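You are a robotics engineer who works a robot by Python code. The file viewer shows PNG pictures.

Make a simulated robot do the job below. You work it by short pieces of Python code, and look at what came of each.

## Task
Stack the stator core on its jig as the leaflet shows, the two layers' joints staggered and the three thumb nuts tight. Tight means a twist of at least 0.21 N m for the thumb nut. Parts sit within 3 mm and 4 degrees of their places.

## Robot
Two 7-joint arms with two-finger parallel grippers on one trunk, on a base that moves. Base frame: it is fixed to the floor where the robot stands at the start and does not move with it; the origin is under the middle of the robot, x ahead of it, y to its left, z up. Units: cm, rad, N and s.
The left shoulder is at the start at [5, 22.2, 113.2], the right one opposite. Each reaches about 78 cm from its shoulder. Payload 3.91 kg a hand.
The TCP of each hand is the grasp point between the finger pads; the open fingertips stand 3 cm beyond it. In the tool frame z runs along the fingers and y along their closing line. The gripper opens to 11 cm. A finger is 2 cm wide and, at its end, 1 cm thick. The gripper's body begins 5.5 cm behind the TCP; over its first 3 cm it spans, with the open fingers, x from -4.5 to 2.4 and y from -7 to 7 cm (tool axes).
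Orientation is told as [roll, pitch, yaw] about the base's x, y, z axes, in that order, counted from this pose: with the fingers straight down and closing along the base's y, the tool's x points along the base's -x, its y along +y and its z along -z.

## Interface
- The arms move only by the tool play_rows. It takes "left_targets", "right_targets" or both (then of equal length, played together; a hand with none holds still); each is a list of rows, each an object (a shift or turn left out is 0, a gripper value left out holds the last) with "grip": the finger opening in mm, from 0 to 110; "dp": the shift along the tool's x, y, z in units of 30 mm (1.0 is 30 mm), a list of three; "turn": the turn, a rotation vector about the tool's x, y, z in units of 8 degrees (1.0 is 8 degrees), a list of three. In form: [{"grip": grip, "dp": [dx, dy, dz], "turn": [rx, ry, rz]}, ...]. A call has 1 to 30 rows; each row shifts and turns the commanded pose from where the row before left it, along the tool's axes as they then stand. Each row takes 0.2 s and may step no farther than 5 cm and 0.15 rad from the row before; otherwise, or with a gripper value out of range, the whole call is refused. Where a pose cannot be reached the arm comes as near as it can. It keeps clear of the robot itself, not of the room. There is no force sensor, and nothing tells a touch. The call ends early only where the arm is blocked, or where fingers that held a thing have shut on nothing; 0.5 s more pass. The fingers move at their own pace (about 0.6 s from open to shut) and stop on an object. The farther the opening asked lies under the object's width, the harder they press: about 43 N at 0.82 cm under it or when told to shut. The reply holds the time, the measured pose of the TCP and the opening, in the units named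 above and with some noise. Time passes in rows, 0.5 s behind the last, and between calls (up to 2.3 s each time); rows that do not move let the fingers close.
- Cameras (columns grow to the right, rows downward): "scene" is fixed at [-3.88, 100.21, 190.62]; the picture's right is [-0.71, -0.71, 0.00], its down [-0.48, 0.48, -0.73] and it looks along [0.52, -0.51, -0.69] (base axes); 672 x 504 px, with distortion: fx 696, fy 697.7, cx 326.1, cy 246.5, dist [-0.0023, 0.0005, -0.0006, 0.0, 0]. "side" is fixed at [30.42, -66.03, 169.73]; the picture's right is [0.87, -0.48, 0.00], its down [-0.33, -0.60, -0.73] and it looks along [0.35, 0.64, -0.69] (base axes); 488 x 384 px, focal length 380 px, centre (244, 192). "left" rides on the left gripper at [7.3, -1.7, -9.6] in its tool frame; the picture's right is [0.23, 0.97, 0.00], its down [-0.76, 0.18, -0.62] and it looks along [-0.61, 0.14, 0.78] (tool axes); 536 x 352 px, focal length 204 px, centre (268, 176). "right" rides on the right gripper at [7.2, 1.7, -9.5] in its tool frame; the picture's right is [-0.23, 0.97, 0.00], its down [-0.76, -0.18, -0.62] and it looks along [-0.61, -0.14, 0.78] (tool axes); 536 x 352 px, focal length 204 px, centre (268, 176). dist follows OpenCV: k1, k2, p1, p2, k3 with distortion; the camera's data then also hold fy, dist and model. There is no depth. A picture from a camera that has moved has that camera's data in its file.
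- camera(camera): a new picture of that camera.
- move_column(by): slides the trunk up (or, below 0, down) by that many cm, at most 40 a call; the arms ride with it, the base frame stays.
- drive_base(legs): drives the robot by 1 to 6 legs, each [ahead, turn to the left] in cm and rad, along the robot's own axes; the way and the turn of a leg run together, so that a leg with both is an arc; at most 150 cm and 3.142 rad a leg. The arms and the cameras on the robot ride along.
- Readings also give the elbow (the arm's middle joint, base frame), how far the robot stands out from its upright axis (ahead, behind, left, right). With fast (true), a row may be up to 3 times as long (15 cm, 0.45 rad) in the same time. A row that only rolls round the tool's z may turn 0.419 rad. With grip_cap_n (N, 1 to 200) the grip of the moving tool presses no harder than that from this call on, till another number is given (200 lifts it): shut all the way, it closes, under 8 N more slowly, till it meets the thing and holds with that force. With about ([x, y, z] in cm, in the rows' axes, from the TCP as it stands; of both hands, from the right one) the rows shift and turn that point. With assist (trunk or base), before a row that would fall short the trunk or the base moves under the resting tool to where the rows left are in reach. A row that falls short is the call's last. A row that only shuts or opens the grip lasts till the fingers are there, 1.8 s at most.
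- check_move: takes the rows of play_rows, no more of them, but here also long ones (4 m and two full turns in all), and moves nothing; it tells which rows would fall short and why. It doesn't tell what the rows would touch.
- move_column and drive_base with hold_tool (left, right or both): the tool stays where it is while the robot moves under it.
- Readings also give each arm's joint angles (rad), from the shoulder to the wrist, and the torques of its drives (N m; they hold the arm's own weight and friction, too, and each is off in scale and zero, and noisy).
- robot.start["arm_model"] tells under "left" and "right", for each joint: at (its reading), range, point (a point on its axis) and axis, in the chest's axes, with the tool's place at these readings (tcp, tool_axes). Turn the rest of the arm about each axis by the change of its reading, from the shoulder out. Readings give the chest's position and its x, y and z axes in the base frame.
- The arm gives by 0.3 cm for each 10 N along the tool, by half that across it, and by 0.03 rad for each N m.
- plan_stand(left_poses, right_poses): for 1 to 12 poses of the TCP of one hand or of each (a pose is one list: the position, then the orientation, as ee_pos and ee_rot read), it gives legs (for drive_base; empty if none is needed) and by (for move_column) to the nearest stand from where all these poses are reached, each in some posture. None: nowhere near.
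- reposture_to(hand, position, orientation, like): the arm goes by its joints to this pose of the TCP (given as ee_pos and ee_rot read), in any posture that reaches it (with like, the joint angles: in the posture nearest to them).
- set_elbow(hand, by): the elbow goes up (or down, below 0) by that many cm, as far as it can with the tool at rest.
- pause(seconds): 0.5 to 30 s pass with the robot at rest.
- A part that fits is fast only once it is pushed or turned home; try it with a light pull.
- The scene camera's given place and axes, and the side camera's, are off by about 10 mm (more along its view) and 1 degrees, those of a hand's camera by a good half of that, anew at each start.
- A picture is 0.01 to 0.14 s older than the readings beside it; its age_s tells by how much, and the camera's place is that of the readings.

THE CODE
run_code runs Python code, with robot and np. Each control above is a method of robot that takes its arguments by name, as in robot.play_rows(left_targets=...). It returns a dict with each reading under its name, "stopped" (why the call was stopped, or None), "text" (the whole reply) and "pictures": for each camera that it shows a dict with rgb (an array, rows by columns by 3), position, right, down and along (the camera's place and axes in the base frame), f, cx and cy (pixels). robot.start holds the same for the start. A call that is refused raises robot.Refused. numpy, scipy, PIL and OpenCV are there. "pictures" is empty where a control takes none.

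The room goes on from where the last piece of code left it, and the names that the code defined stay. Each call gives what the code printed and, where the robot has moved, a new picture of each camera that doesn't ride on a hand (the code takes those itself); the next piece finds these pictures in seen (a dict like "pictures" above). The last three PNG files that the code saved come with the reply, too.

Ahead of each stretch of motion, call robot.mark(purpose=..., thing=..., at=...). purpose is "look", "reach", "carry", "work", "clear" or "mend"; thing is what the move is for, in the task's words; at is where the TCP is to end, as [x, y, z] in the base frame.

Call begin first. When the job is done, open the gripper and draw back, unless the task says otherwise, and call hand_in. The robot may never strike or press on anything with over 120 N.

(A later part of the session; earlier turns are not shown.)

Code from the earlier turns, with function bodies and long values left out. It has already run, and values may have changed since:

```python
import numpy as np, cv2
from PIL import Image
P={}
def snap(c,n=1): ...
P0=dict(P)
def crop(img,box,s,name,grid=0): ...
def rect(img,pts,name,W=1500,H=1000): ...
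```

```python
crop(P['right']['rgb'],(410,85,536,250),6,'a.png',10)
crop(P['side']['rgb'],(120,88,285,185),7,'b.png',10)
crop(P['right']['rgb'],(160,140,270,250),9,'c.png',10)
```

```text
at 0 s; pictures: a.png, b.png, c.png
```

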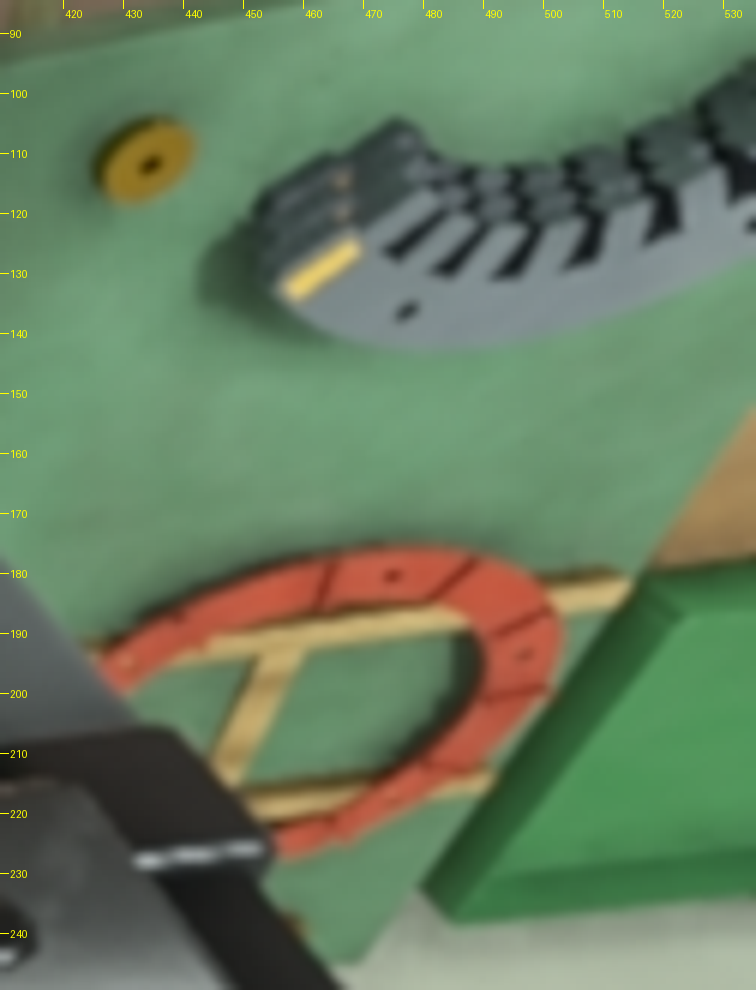

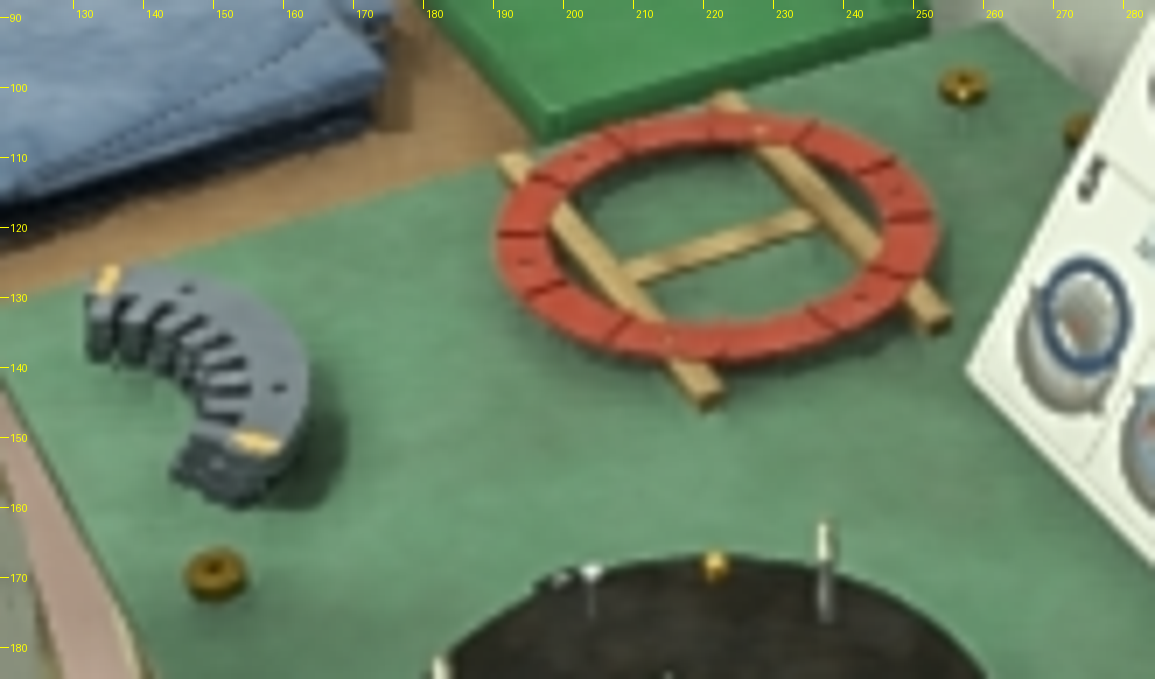

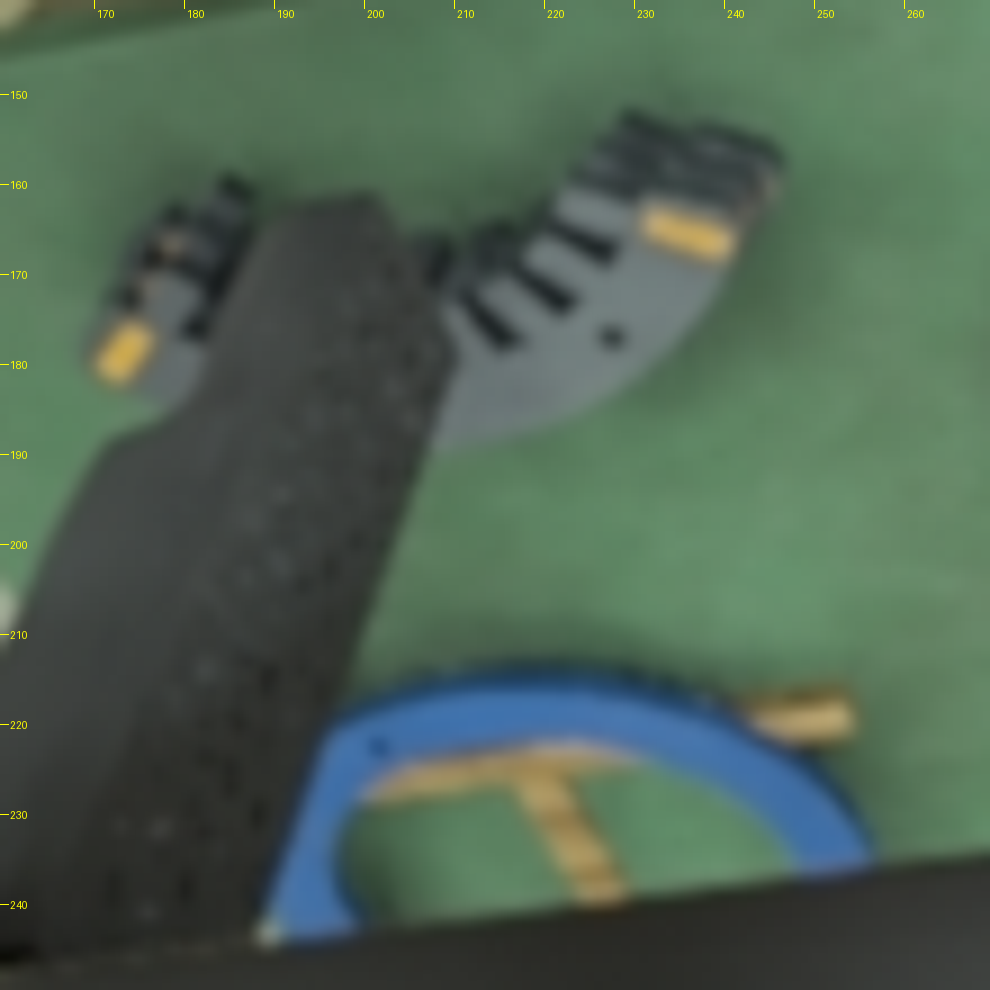

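```python
from scipy.spatial.transform import Rotation as Rot
from scipy.optimize import least_squares
np.set_printoptions(precision=3,suppress=True,linewidth=160)
r=robot.camera(camera='left'); print(r['text']); print(r.keys())
for i in range(4):
    p=robot.camera(camera='left')['pictures']['left']; print(p['position'],p['right'],p['along'])
def camT(p):
    R=np.array([p['right'],p['down'],p['along']]).T
    U,_,Vt=np.linalg.svd(R); T=np.eye(4); T[:3,:3]=U@Vt; T[:3,3]=p['position']; return T
def dT(v):
    T=np.eye(4); T[:3,:3]=Rot.from_rotvec(v[3:6]).as_matrix(); T[:3,3]=v[:3]; return T
def proj(p,T,X):
    X=np.atleast_2d(X); Y=(X-T[:3,3])@T[:3,:3]
    x=Y[:,0]/Y[:,2]; y=Y[:,1]/Y[:,2]
    if 'dist' in p:
        k1,k2,p1,p2,k3=p['dist']; r2=x*x+y*y; k=1+k1*r2+k2*r2*r2
        x,y=x*k+2*p1*x*y+p2*(r2+2*x*x), y*k+p1*(r2+2*y*y)+2*p2*x*y
    return np.c_[p['f']*x+p['cx'],p.get('fy',p['f'])*y+p['cy']]
def ray(p,T,uv):
    uv=np.atleast_2d(uv).astype(float)
    x=(uv[:,0]-p['cx'])/p['f']; y=(uv[:,1]-p['cy'])/p.get('fy',p['f'])
    if 'dist' in p:
        x0,y0=x.copy(),y.copy()
        k1,k2,p1,p2,k3=p['dist']
        for i in range(4):
            r2=x*x+y*y; k=1+k1*r2+k2*r2*r2
            x,y=(x0-2*p1*x*y-p2*(r2+2*x*x))/k,(y0-p1*(r2+2*y*y)-2*p2*x*y)/k
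    return np.c_[x,y,np.ones(len(x))]@T[:3,:3].T
def onz(p,T,uv,z):
    d=ray(p,T,uv); return T[:3,3]+d*((z-T[2,3])/d[:,2])[:,None]
obs=[]
def add(c,box,s,**k):
    for n,(X,Y) in k.items(): obs.append((c,n,np.array([box[0]+X/s,box[1]+Y/s])))
add('scene',(320,175),7,s0=(757,105),s120=(178,213),s240=(657,510),p60=(411,125),p180=(281,526),g30=(592,140),g150=(130,471),b180=(184,688),b0=(822,205),
    la=(385,475),lb=(600,317),lc=(648,348),ld=(437,511))
add('side',(165,150),9,s0=(638,487),s120=(655,117),s240=(160,292),p60=(809,355),p180=(355,178),p300=(301,555),g30=(807,531),g150=(514,164),g270=(154,523),b0=(702,724),b180=(316,185),
    ld=(400,335),la=(457,312),lb=(593,492),lc=(537,520))
add('right',(265,120),9,s0=(236,735),s120=(802,862),p60=(432,835),p300=(375,381),g30=(256,752),g270=(562,210),b0=(92,595),lc=(398,540),lb=(412,604),la=(748,553),ld=(742,487))
add('left',(60,125),7,s0=(94,514),p300=(256,258),p180=(829,558),g270=(466,176),b0=(101,354),b180=(979,501))
add('scene',(245,305),7,Lh1=(441,210),Lh2=(169,482),Ly1=(609,183),Ly2=(169,637),n1=(880,201))
add('left',(225,140),9,Lh1=(426,501),Lh2=(814,535),Ly1=(311,410),Ly2=(969,467),n1=(127,185))
add('right',(410,85),6,Lh1=(406,312),Ly1=(322,271),n1=(151,165),r1=(392,576),r2=(525,655),r0=(124,661))
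add('side',(120,88),7,Lh1=(279,387),Lh2=(187,289),Ly1=(255,442),Ly2=(108,279),n1=(214,569),n2=(963,83),r0=(668,341),r1=(526,262),r2=(580,157),r3=(761,131),r4=(897,190),r5=(861,297))
add('scene',(95,210),6,n2=(95,252),n3=(232,92),r0=(936,406),r1=(771,629),r2=(432,657),r3=(290,458),r4=(469,250),r5=(778,226))
add('side',(200,205),5,Rh1=(182,297),Rh2=(296,458),Ry1=(99,276),Ry2=(282,547),u0=(654,112),u1=(643,393),u2=(966,291))
add('scene',(365,85),6,Rh2=(947,487),Ry2=(1060,479),u0=(208,320),u1=(651,289),u2=(356,94))
add('right',(160,140),9,Rh1=(611,338),Ry1=(686,233),Ry2=(124,353),u1=(379,746))
cams=['scene','side','left','right']; names=sorted({o[1] for o in obs if sum(q[1]==o[1] for q in obs)>1})
T0={c:camT(P0[c]) for c in cams}
def tri(rays):
    A=np.zeros((3,3)); b=np.zeros(3)
    for o,d in rays:
        d=d/np.linalg.norm(d); M=np.eye(3)-np.outer(d,d); A+=M; b+=M@o
    return np.linalg.solve(A,b)
X0=np.array([tri([(T0[c][:3,3],ray(P0[c],T0[c],uv)[0]) for c,m,uv in obs if m==n]) for n in names])
groups=[['s0','s120','s240'],['p60','p180','p300'],['g30','g150','g270'],['b0','b180'],['la','lb','lc','ld'],['Lh1','Lh2','Ly1','Ly2','Rh1','Rh2','Ry1','Ry2'],['n1','n2'],['r%d'%i for i in range(6)],['u0','u1','u2']]
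def res(v):
    D={c:T0[c]@dT(v[6*i:6*i+6]) for i,c in enumerate(cams)}; X=dict(zip(names,v[24:].reshape(-1,3)))
    out=[(proj(P0[c],D[c],X[n])[0]-uv)/0.3 for c,n,uv in obs if n in X]
    for i,c in enumerate(cams):
        k=1 if i<2 else 0.55
        out.append(v[6*i:6*i+3]/(0.7*k)); out.append(v[6*i+3:6*i+6]/(0.012*k))
    for g in groups:
        z=np.array([X[n][2] for n in g]); out.append((z-z.mean())/0.03)
    return np.concatenate(out)
s=least_squares(res,np.r_[np.zeros(24),X0.ravel()],loss='soft_l1')
print(s.cost,s.x[:24].reshape(4,6))
X=dict(zip(names,s.x[24:].reshape(-1,3)))
for n in names: print(n,X[n])
TC={c:T0[c]@dT(s.x[6*i:6*i+6]) for i,c in enumerate(cams)}
print('rms',np.sqrt(np.mean([(proj(P0[c],TC[c],X[n])[0]-uv)**2 for c,n,uv in obs if n in X])))
```

```text
taken
dict_keys(['stopped', 'text', 'taken', 'pictures'])
[ 23.34  37.23 124.77] [-0.226  0.974 -0.   ] [ 0.607  0.141 -0.782]
[ 23.34  37.23 124.77] [-0.226  0.974 -0.   ] [ 0.607  0.141 -0.782]
[ 23.34  37.23 124.77] [-0.226  0.974 -0.   ] [ 0.607  0.141 -0.782]
[ 23.34  37.23 124.77] [-0.226  0.974 -0.   ] [ 0.607  0.141 -0.782]
41.74350622544039 [[-1.167  0.078  0.151 -0.013 -0.005  0.02 ]
 [ 0.499 -0.025  0.221 -0.005 -0.002  0.006]
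 [-0.194  0.098  0.094 -0.008 -0.004 -0.005]
 [-0.065 -0.406 -0.84  -0.003  0.    -0.012]]
Lh1 [58.246 46.036 88.266]
Lh2 [56.982 56.983 88.268]
Ly1 [55.644 42.271 88.269]
Ly2 [53.537 60.104 88.265]
Rh1 [ 57.267 -13.962  88.272]
Rh2 [ 57.581 -24.937  88.276]
Ry1 [ 54.104 -10.611  88.266]
Ry2 [ 54.664 -28.528  88.261]
b0 [65.399 -2.697 85.7  ]
b180 [65.613 27.767 85.71 ]
g150 [71.947 23.421 87.479]
g270 [53.    12.587 87.484]
g30 [71.826  1.627 87.476]
la [66.754 17.727 86.719]
lb [66.723  7.421 86.694]
lc [64.531  7.326 86.664]
ld [64.458 17.689 86.695]
n1 [51.059 36.44  86.164]
n2 [106.521  58.355  86.156]
p180 [65.644 23.498 89.454]
p300 [56.052  7.05  89.453]
p60 [75.07   7.001 89.46 ]
r0 [78.655 42.504 86.289]
r1 [74.997 52.943 86.317]
r2 [82.106 61.359 86.321]
r3 [92.91  59.376 86.299]
r4 [96.628 49.098 86.317]
r5 [89.526 40.659 86.316]
s0 [65.538  1.586 92.502]
s120 [75.099 17.951 92.506]
s240 [56.116 17.95  92.5  ]
u0 [ 87.367 -15.135  87.046]
u1 [ 75.065 -29.687  87.049]
u2 [ 93.759 -33.063  87.049]
rms 0.20883136604713115
at 0 s; pictures: none, as the robot has not moved
```

```python
def topview(p,T,z,xr,yr,s):
    # picture: up = +x, left = +y
    xs=np.arange(xr[1],xr[0],-1/s)-0.5/s; ys=np.arange(yr[1],yr[0],-1/s)-0.5/s
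    YY,XX=np.meshgrid(ys,xs)
    uv=proj(p,T,np.c_[XX.ravel(),YY.ravel(),np.full(XX.size,z)]).reshape(*XX.shape,2)-0.5
    return cv2.remap(p['rgb'],uv[...,0].astype(np.float32),uv[...,1].astype(np.float32),cv2.INTER_CUBIC)
def gridded(im,xr,yr,s,step=10):
    im=im.copy()
    for x in np.arange(np.ceil(xr[0]/step)*step,xr[1],step):
        v=int((xr[1]-x)*s); cv2.line(im,(0,v),(im.shape[1],v),(255,255,255),1); cv2.putText(im,'%g'%x,(2,v-2),0,0.4,(255,255,0),1)
    for y in np.arange(np.ceil(yr[0]/step)*step,yr[1],step):
        u=int((yr[1]-y)*s); cv2.line(im,(u,0),(u,im.shape[0]),(255,255,255),1); cv2.putText(im,'%g'%y,(u+2,12),0,0.4,(255,255,0),1)
    return im
xr,yr=(30,125),(-60,100)
Image.fromarray(gridded(topview(P0['scene'],TC['scene'],85,xr,yr,8),xr,yr,8)).save('a.png')
crop(P0['scene']['rgb'],(0,0,672,504),2,'b.png',50)
crop(P0['side']['rgb'],(0,0,488,384),2.5,'c.png',50)
print('n3',onz(P0['scene'],TC['scene'],[95+232/6,210+92/6],86.16))
for lp,rp in [([[106.5,58.4,88.3,0,0,0]],None),([[65.6,12.5,90,0,0,0],[76,12.5,90,0,0,0],[58,51,90,0,0,0]],[[65.6,12.5,90,0,0,0],[76,12.5,90,0,0,0],[58,-20,90,0,0,0]])]:
    kw={'left_poses':lp}
    if rp: kw['right_poses']=rp
    print(robot.plan_stand(**kw)['text'])
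```

```text
n3 [[110.138  50.039  86.16 ]]
legs: None
by: None
legs: [[0.0, 0.464], [33.54, 0.0], [0.0, -0.464]]
by: 0.0
at 0 s; pictures: scene, side, a.png, b.png, c.png
```

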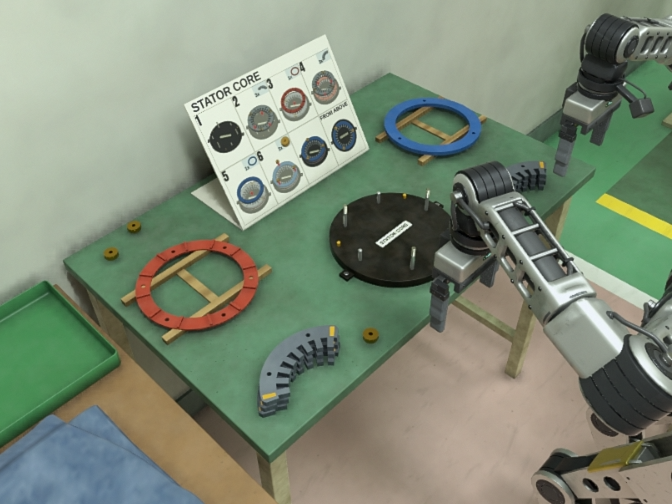

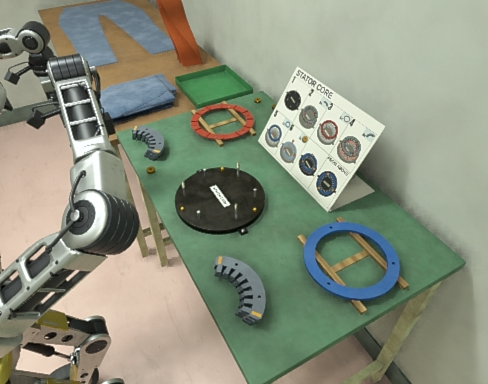

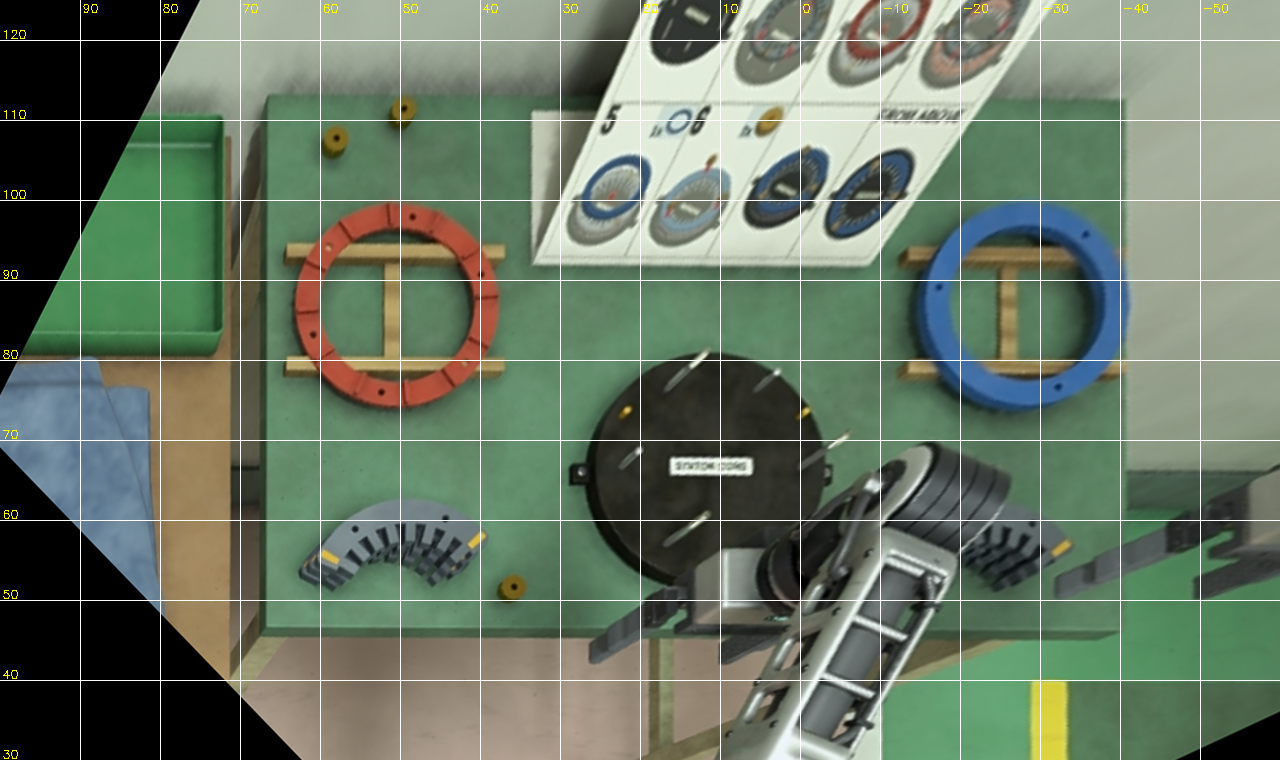

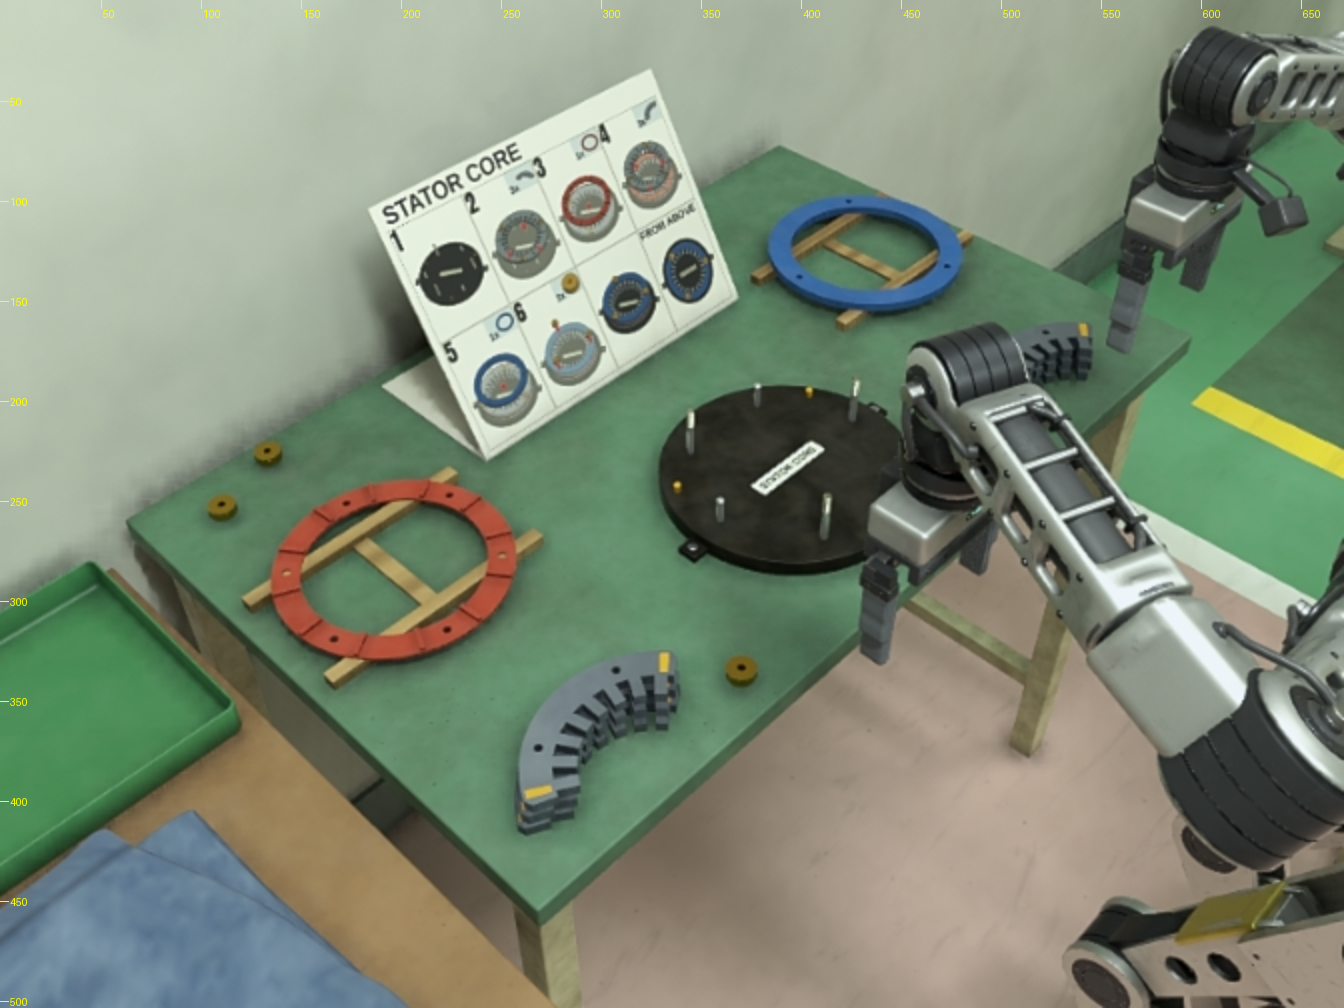

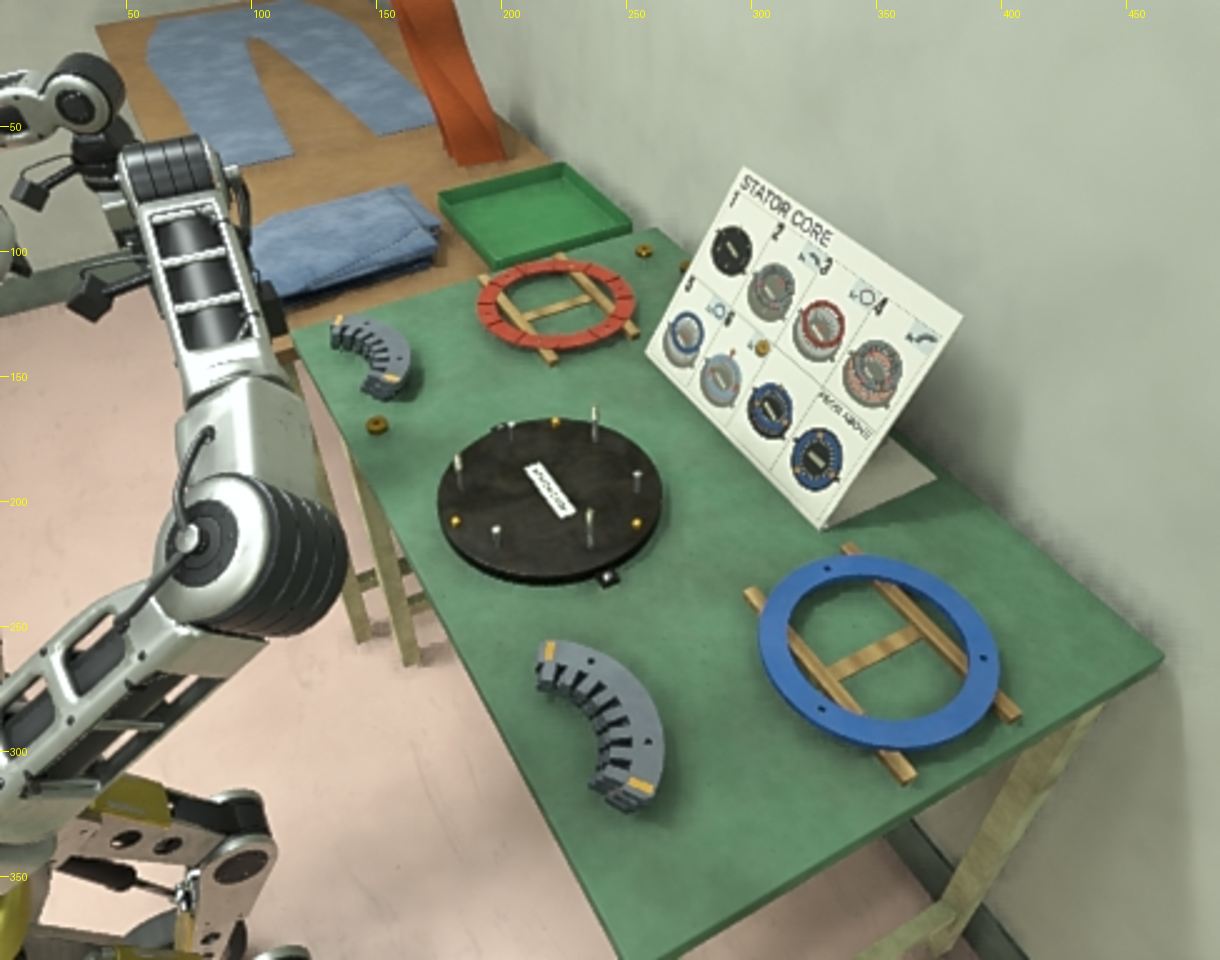

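```python
crop(P0['scene']['rgb'],(510,370,672,504),6,'a.png',10)
crop(P0['side']['rgb'],(0,270,150,384),7,'b.png',10)
def ony(p,T,uv,y):
    d=ray(p,T,uv); return T[:3,3]+d*((y-T[1,3])/d[:,1])[:,None]
def onx(p,T,uv,x):
    d=ray(p,T,uv); return T[:3,3]+d*((x-T[0,3])/d[:,0])[:,None]
for w in (4,6,8,10):
    print(w,'knee',ony(P0['scene'],TC['scene'],[549,488],w),ony(P0['side'],TC['side'],[96,346],-w))
print('cover',ony(P0['scene'],TC['scene'],[615,452],0),ony(P0['side'],TC['side'],[53,315],0))
print('legs floor',onz(P0['scene'],TC['scene'],[[513,377]],0),onz(P0['side'],TC['side'],[[164,266],[144,257]],0),onz(P0['left'],TC['left'],[[302,83],[324,75],[118,38]],0))
print('wall',onz(P0['scene'],TC['scene'],[[192,413],[550,140]],0),onz(P0['side'],TC['side'],[[352,342]],0))
print('wheel',[onz(P0['side'],TC['side'],[[113,380]],z) for z in (10,20,30)],[onz(P0['right'],TC['right'],[[207,1]],z) for z in (0,10,20)])
```

```text
4 knee [[17.734  4.    24.235]] [[17.241 -4.    64.921]]
6 knee [[17.306  6.    27.662]] [[17.683 -6.    68.292]]
8 knee [[16.879  8.    31.09 ]] [[18.124 -8.    71.662]]
10 knee [[16.451 10.    34.517]] [[ 18.565 -10.     75.032]]
cover [[ 8.768 -0.    47.678]] [[11.709  0.    80.863]]
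legs floor [[ 49.884 -35.619   0.   ]] [[51.318 60.941  0.   ]
 [43.821 72.018  0.   ]] [[ 50.533  62.634   0.   ]
 [ 43.705  73.253   0.   ]
 [ 51.495 -35.861   0.   ]]
wall [[ 115.358   46.023    0.   ]
 [ 111.772 -159.221    0.   ]] [[111.525 -21.041   0.   ]]
wheel [array([[12.686, 11.164, 10.   ]]), array([[13.83 ,  6.321, 20.   ]]), array([[14.974,  1.479, 30.   ]])] [array([[ 15.371, -24.39 ,   0.   ]]), array([[ 16.183, -22.193,  10.   ]]), array([[ 16.994, -19.995,  20.   ]])]
at 0 s; pictures: a.png, b.png
```

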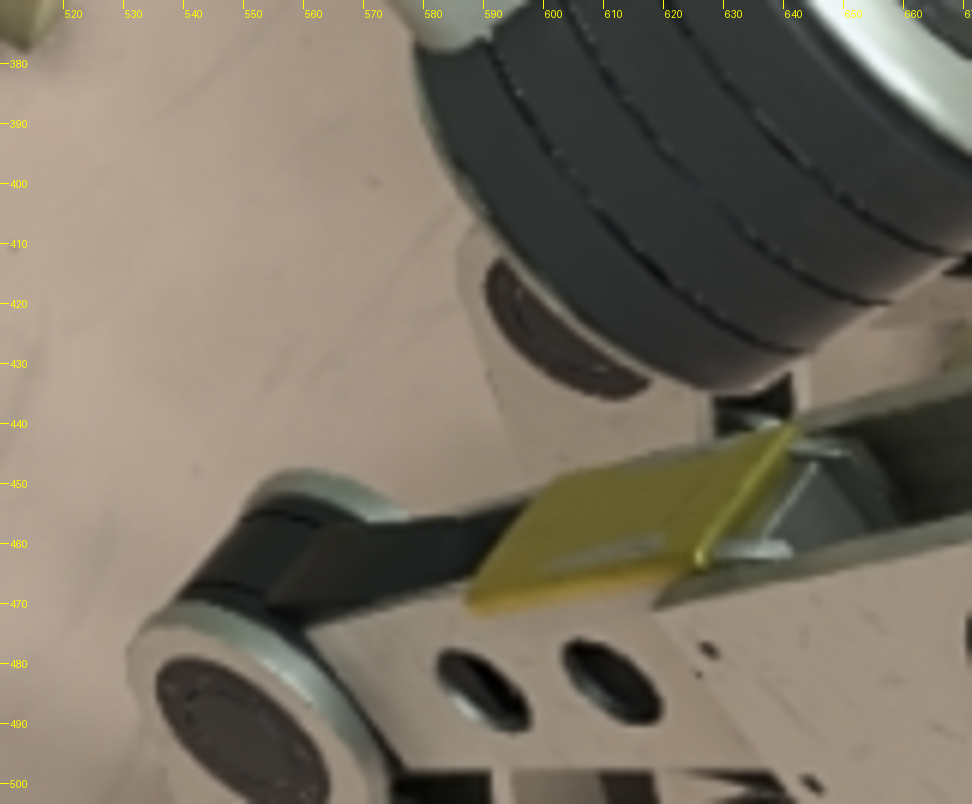

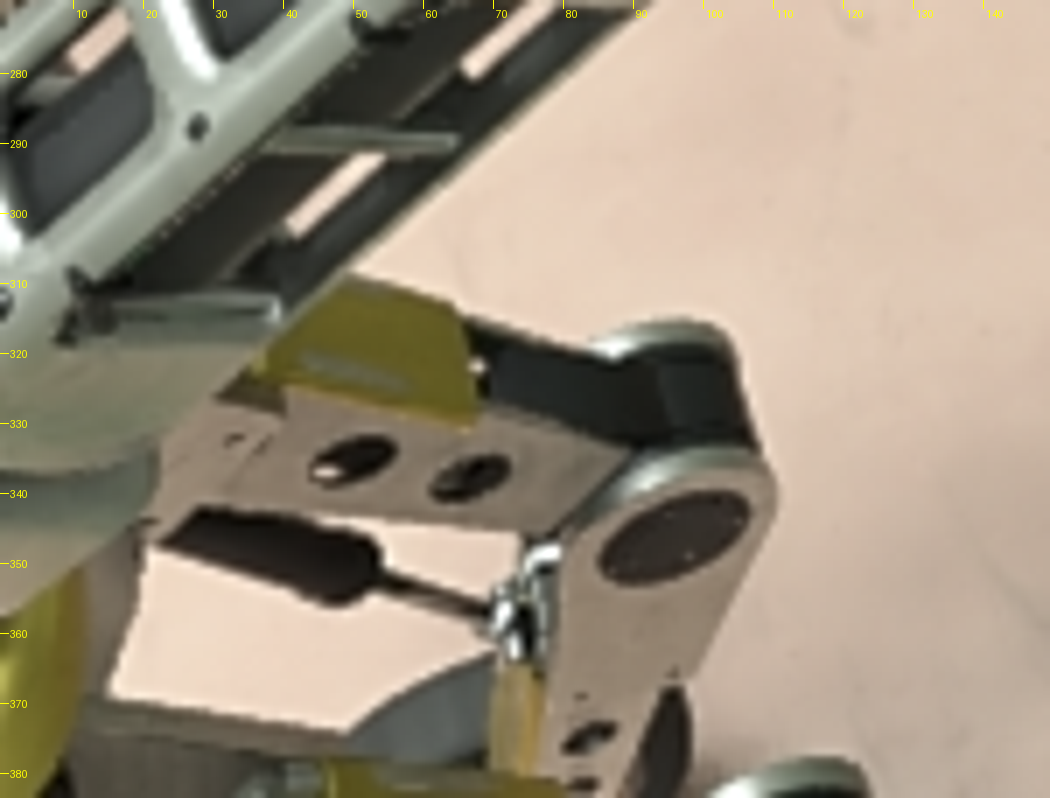

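```python
R0=np.diag([-1.,1,-1])
def poseT(pos,rpy):
    T=np.eye(4); T[:3,:3]=Rot.from_euler('xyz',rpy).as_matrix()@R0; T[:3,3]=pos; return T
def Tpose(T): return np.r_[T[:3,3],Rot.from_matrix(T[:3,:3]@R0).as_euler('xyz')]
inv=np.linalg.inv
HE0={}
for h in ['left','right']:
    Tt=poseT(robot.start[h+'_ee_pos'],robot.start[h+'_ee_rot'])
    HE0[h]=inv(Tt)@T0[h]; print(HE0[h])
def overlay(p,pts,box,s,name,lines=(),col=(255,0,0),rad=2,gamma=1.0):
    rgb=p['rgb'] if gamma==1 else (255*(p['rgb']/255.)**gamma).astype(np.uint8)
    im=np.array(Image.fromarray(rgb).crop(box).resize((int((box[2]-box[0])*s),int((box[3]-box[1])*s)),Image.BICUBIC))
    f=lambda q:(int(round((q[0]-box[0])*s-.5)),int(round((q[1]-box[1])*s-.5)))
    for q in pts:
        if np.all(np.abs(q)<5000): cv2.circle(im,f(q),rad,col,-1)
    for a,b in lines: cv2.line(im,f(a),f(b),(0,255,255),1)
    if name: Image.fromarray(im).save(name)
    return im
fp=np.array([[x,y,z] for x in(-1,1) for y in (-6.5,-5.5,5.5,6.5) for z in (3,)]+[[x,y,0] for x in(-1,1) for y in (-5.5,5.5)])
overlay(P0['left'],proj(P0['left'],HE0['left'],fp),(120,100,420,260),5,'a.png',gamma=0.7)
overlay(P0['right'],proj(P0['right'],HE0['right'],fp),(130,110,430,270),5,'b.png',gamma=0.7);
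```

```text
[[ 0.225 -0.761 -0.608  7.381]
 [ 0.974  0.177  0.139 -1.683]
 [ 0.001 -0.624  0.782 -9.564]
 [ 0.     0.     0.     1.   ]]
[[-0.228 -0.76  -0.608  7.291]
 [ 0.974 -0.18  -0.14   1.581]
 [-0.003 -0.624  0.781 -9.409]
 [ 0.     0.     0.     1.   ]]
at 0 s; pictures: a.png, b.png
```

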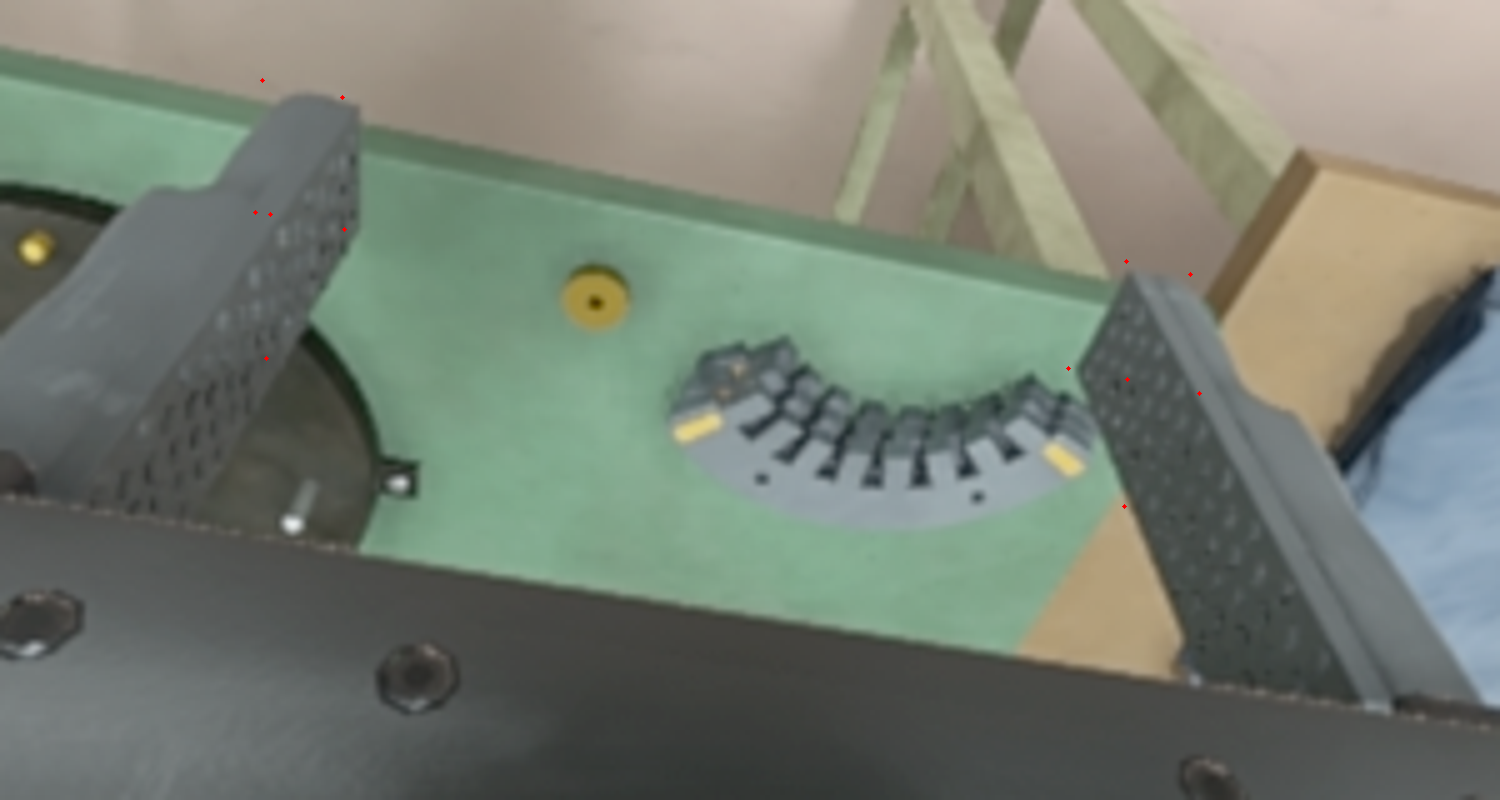

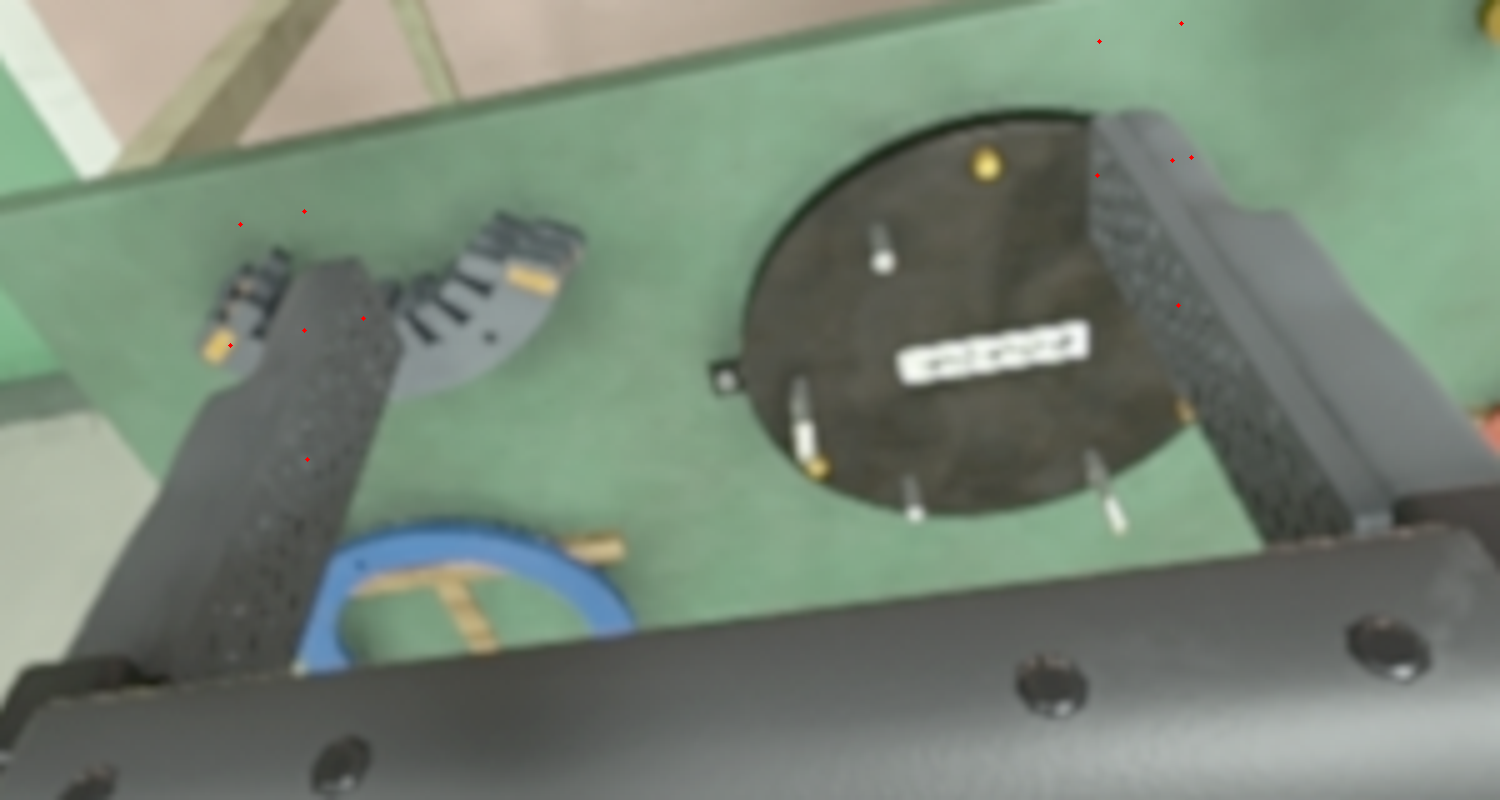

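```python
robot.mark(purpose='reach',thing='stator segments, left stack',at=[57.6,51.5,115.2])
r=robot.drive_base(legs=[[15.3,0.87],[15.3,-0.873]])
print(r['text']); last=r
P1={c:snap(c,6) for c in cams}; R1=r
for h in ['left','right']:
    print(inv(poseT(r[h+'_ee_pos'],r[h+'_ee_rot']))@camT(P1[h]))
crop(P1['left']['rgb'],(0,0,536,352),2,'l.png')
crop(P1['right']['rgb'],(0,0,536,352),2,'r.png')
```

```text
t: 5.1
left_ee_pos: [58.97, 50.25, 115.24]
left_ee_rot: [0.0, 0.0, -0.025]
left_grip_width: 10.97
left_joint angles: [0.208, 2.072, 0.182, 1.911, 2.178, -1.752, 0.389]
left_joint torques: [4.43, 8.92, 4.92, -3.19, 0.03, 0.09, 0.14]
left_elbow: [32.6, 60.21, 127.98]
right_ee_pos: [61.45, 13.69, 120.6]
right_ee_rot: [0.0, 0.0, -0.027]
right_grip_width: 11.0
right_joint angles: [2.115, 0.126, -1.319, 1.456, 2.103, -1.909, 1.492]
right_joint torques: [8.85, 2.45, 4.17, -1.64, -0.08, -0.12, 0.03]
right_elbow: [56.91, -12.53, 128.95]
trunk travel left (down, up): [-37.4, 10.8]
robot x, y, heading: [27.47, 12.03, -0.026]
stands out: [38.5, 29.3, 55.3, 30.3]
chest position: [27.37, 12.15, 113.33]
chest axes: [[0.9996, -0.0265, -0.0001], [0.0265, 0.9996, 0.0001], [0.0001, -0.0001, 1.0]]
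[[ 0.225 -0.762 -0.607  7.212]
 [ 0.974  0.177  0.139 -1.621]
 [ 0.001 -0.623  0.782 -9.62 ]
 [ 0.     0.     0.     1.   ]]
[[-0.227 -0.762 -0.607  7.186]
 [ 0.974 -0.178 -0.141  1.597]
 [-0.    -0.623  0.782 -9.54 ]
 [ 0.     0.     0.     1.   ]]
at 5 s; pictures: scene, side, l.png, r.png
```

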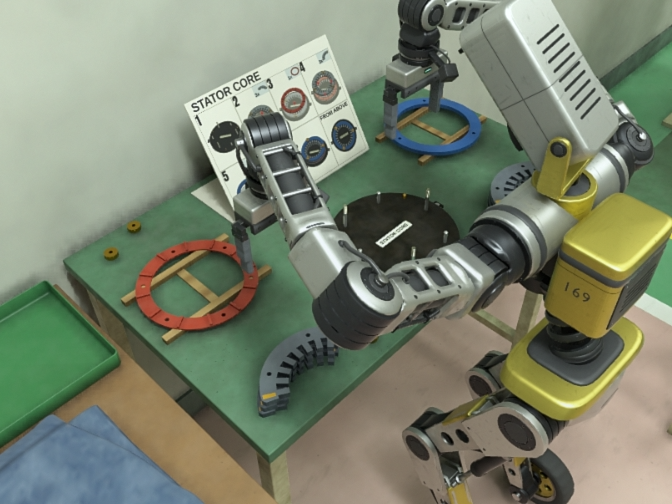

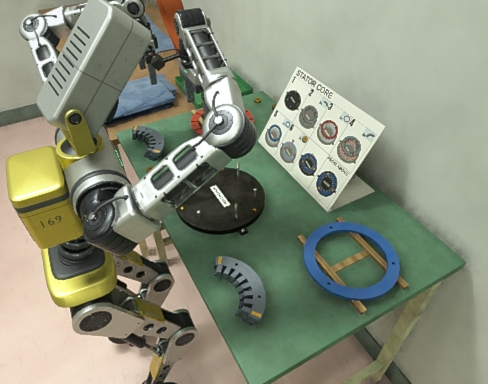

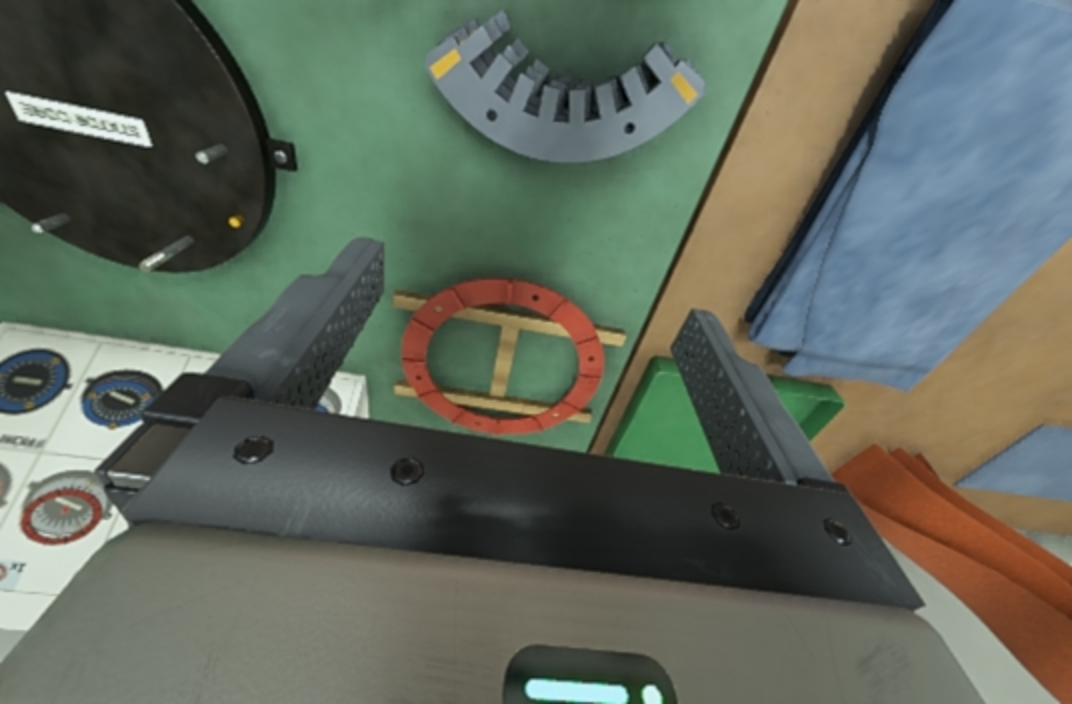

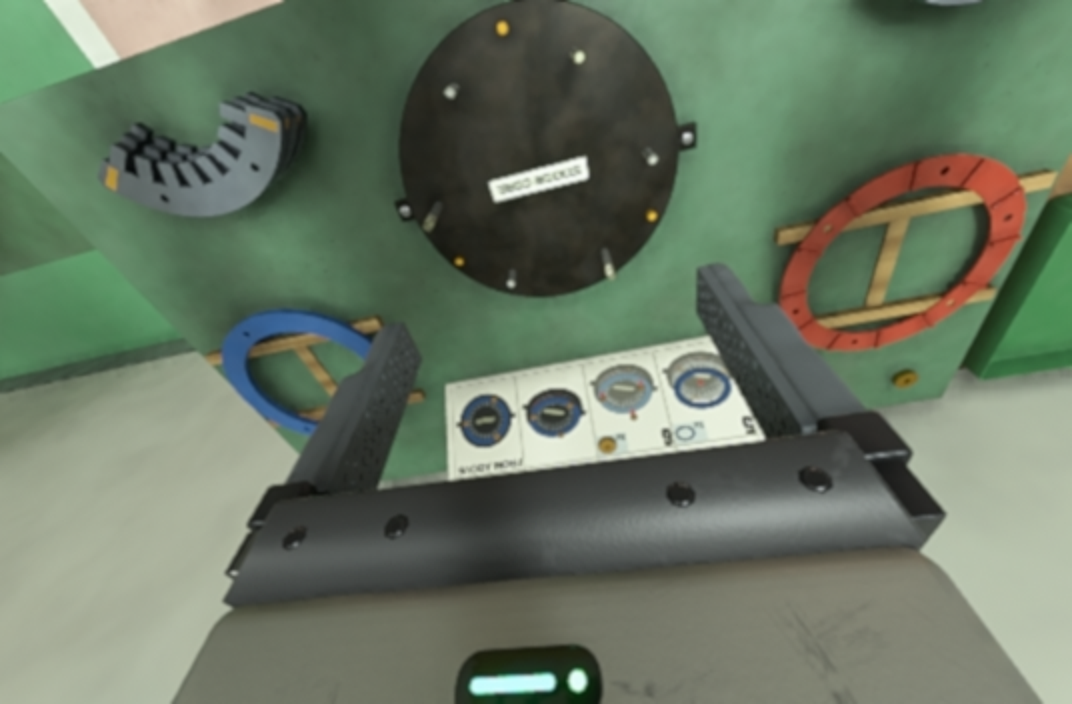

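```python
crop(P1['right']['rgb'],(190,0,355,155),7,'a.png',10)
crop(P1['left']['rgb'],(0,20,160,145),7,'b.png',10)
crop(P1['left']['rgb'],(190,0,360,225),5,'c.png',10)
```

```text
at 5 s; pictures: a.png, b.png, c.png
```

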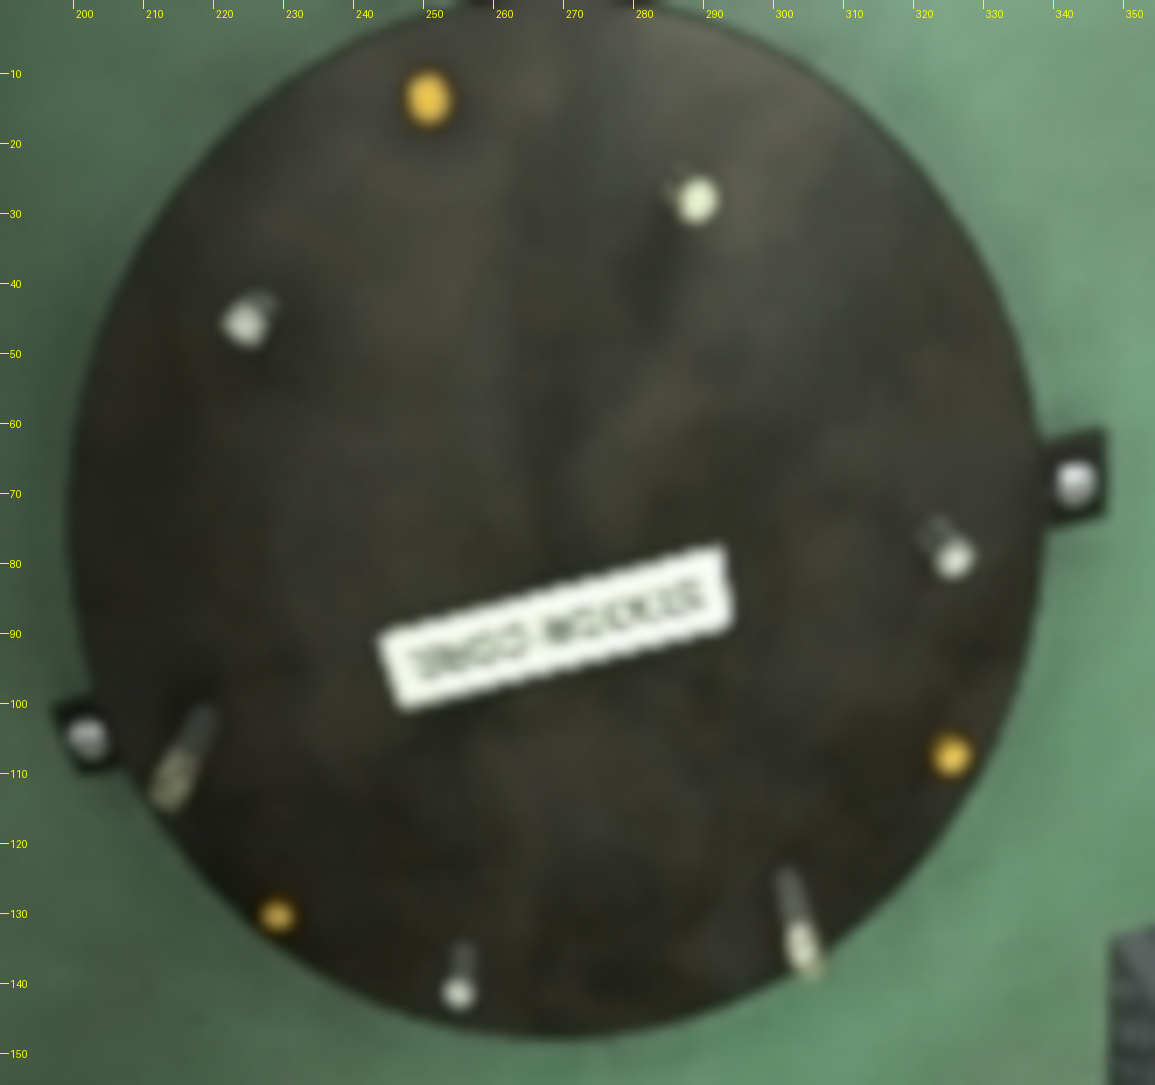

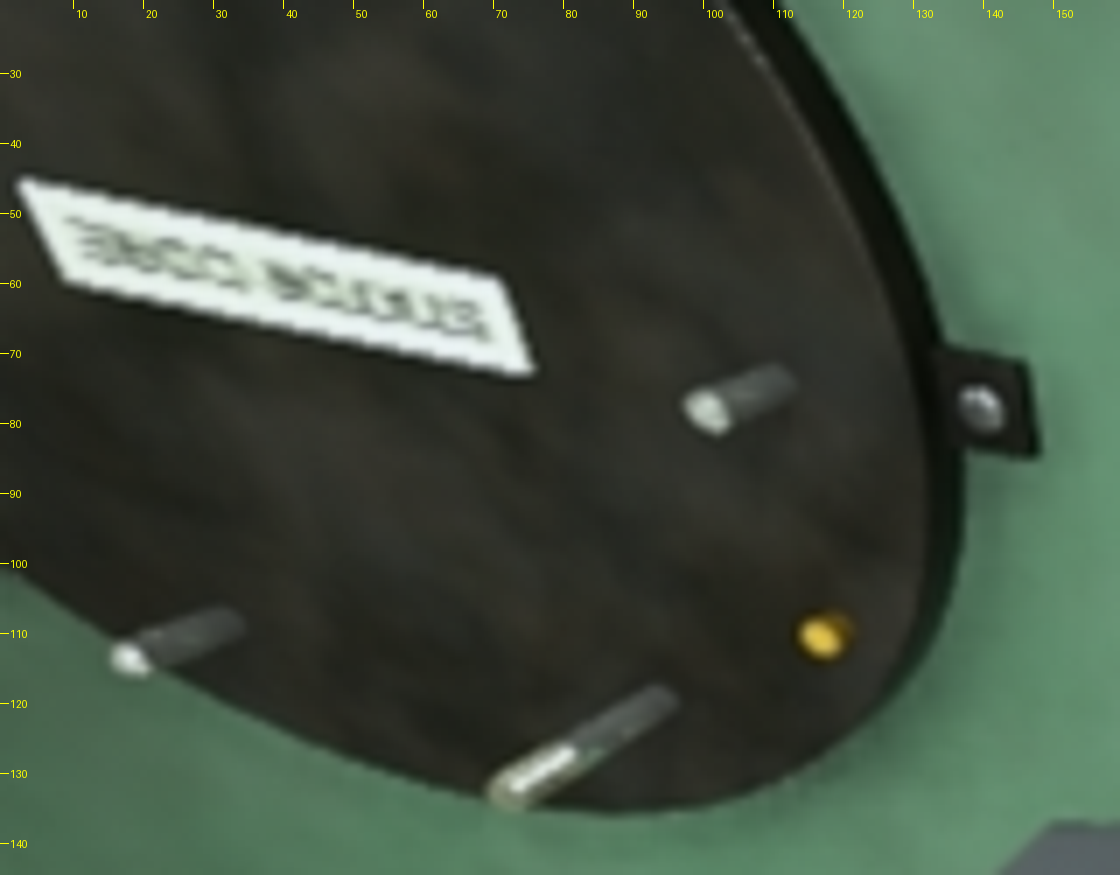

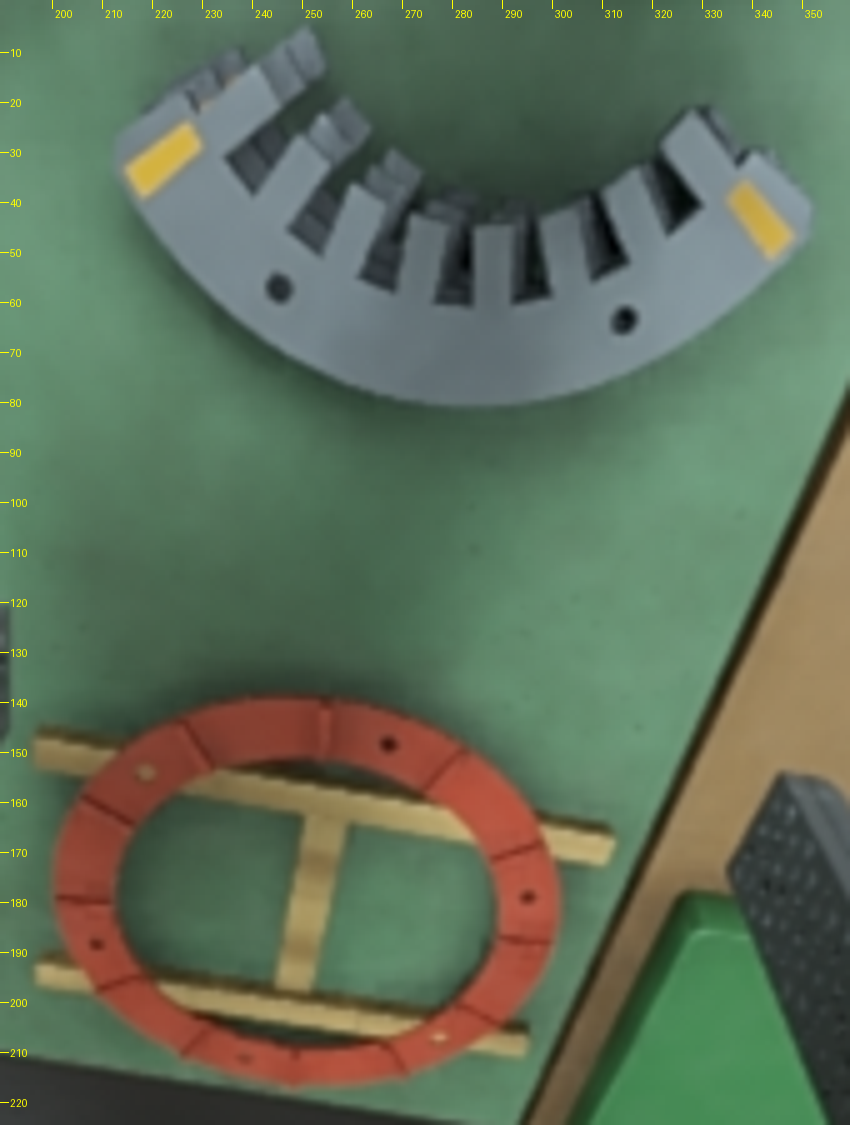

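```python
crop(P1['right']['rgb'],(40,35,220,225),6,'a.png',10)
crop(P1['right']['rgb'],(340,65,536,225),6,'b.png',10)
```

```text
at 5 s; pictures: a.png, b.png
```

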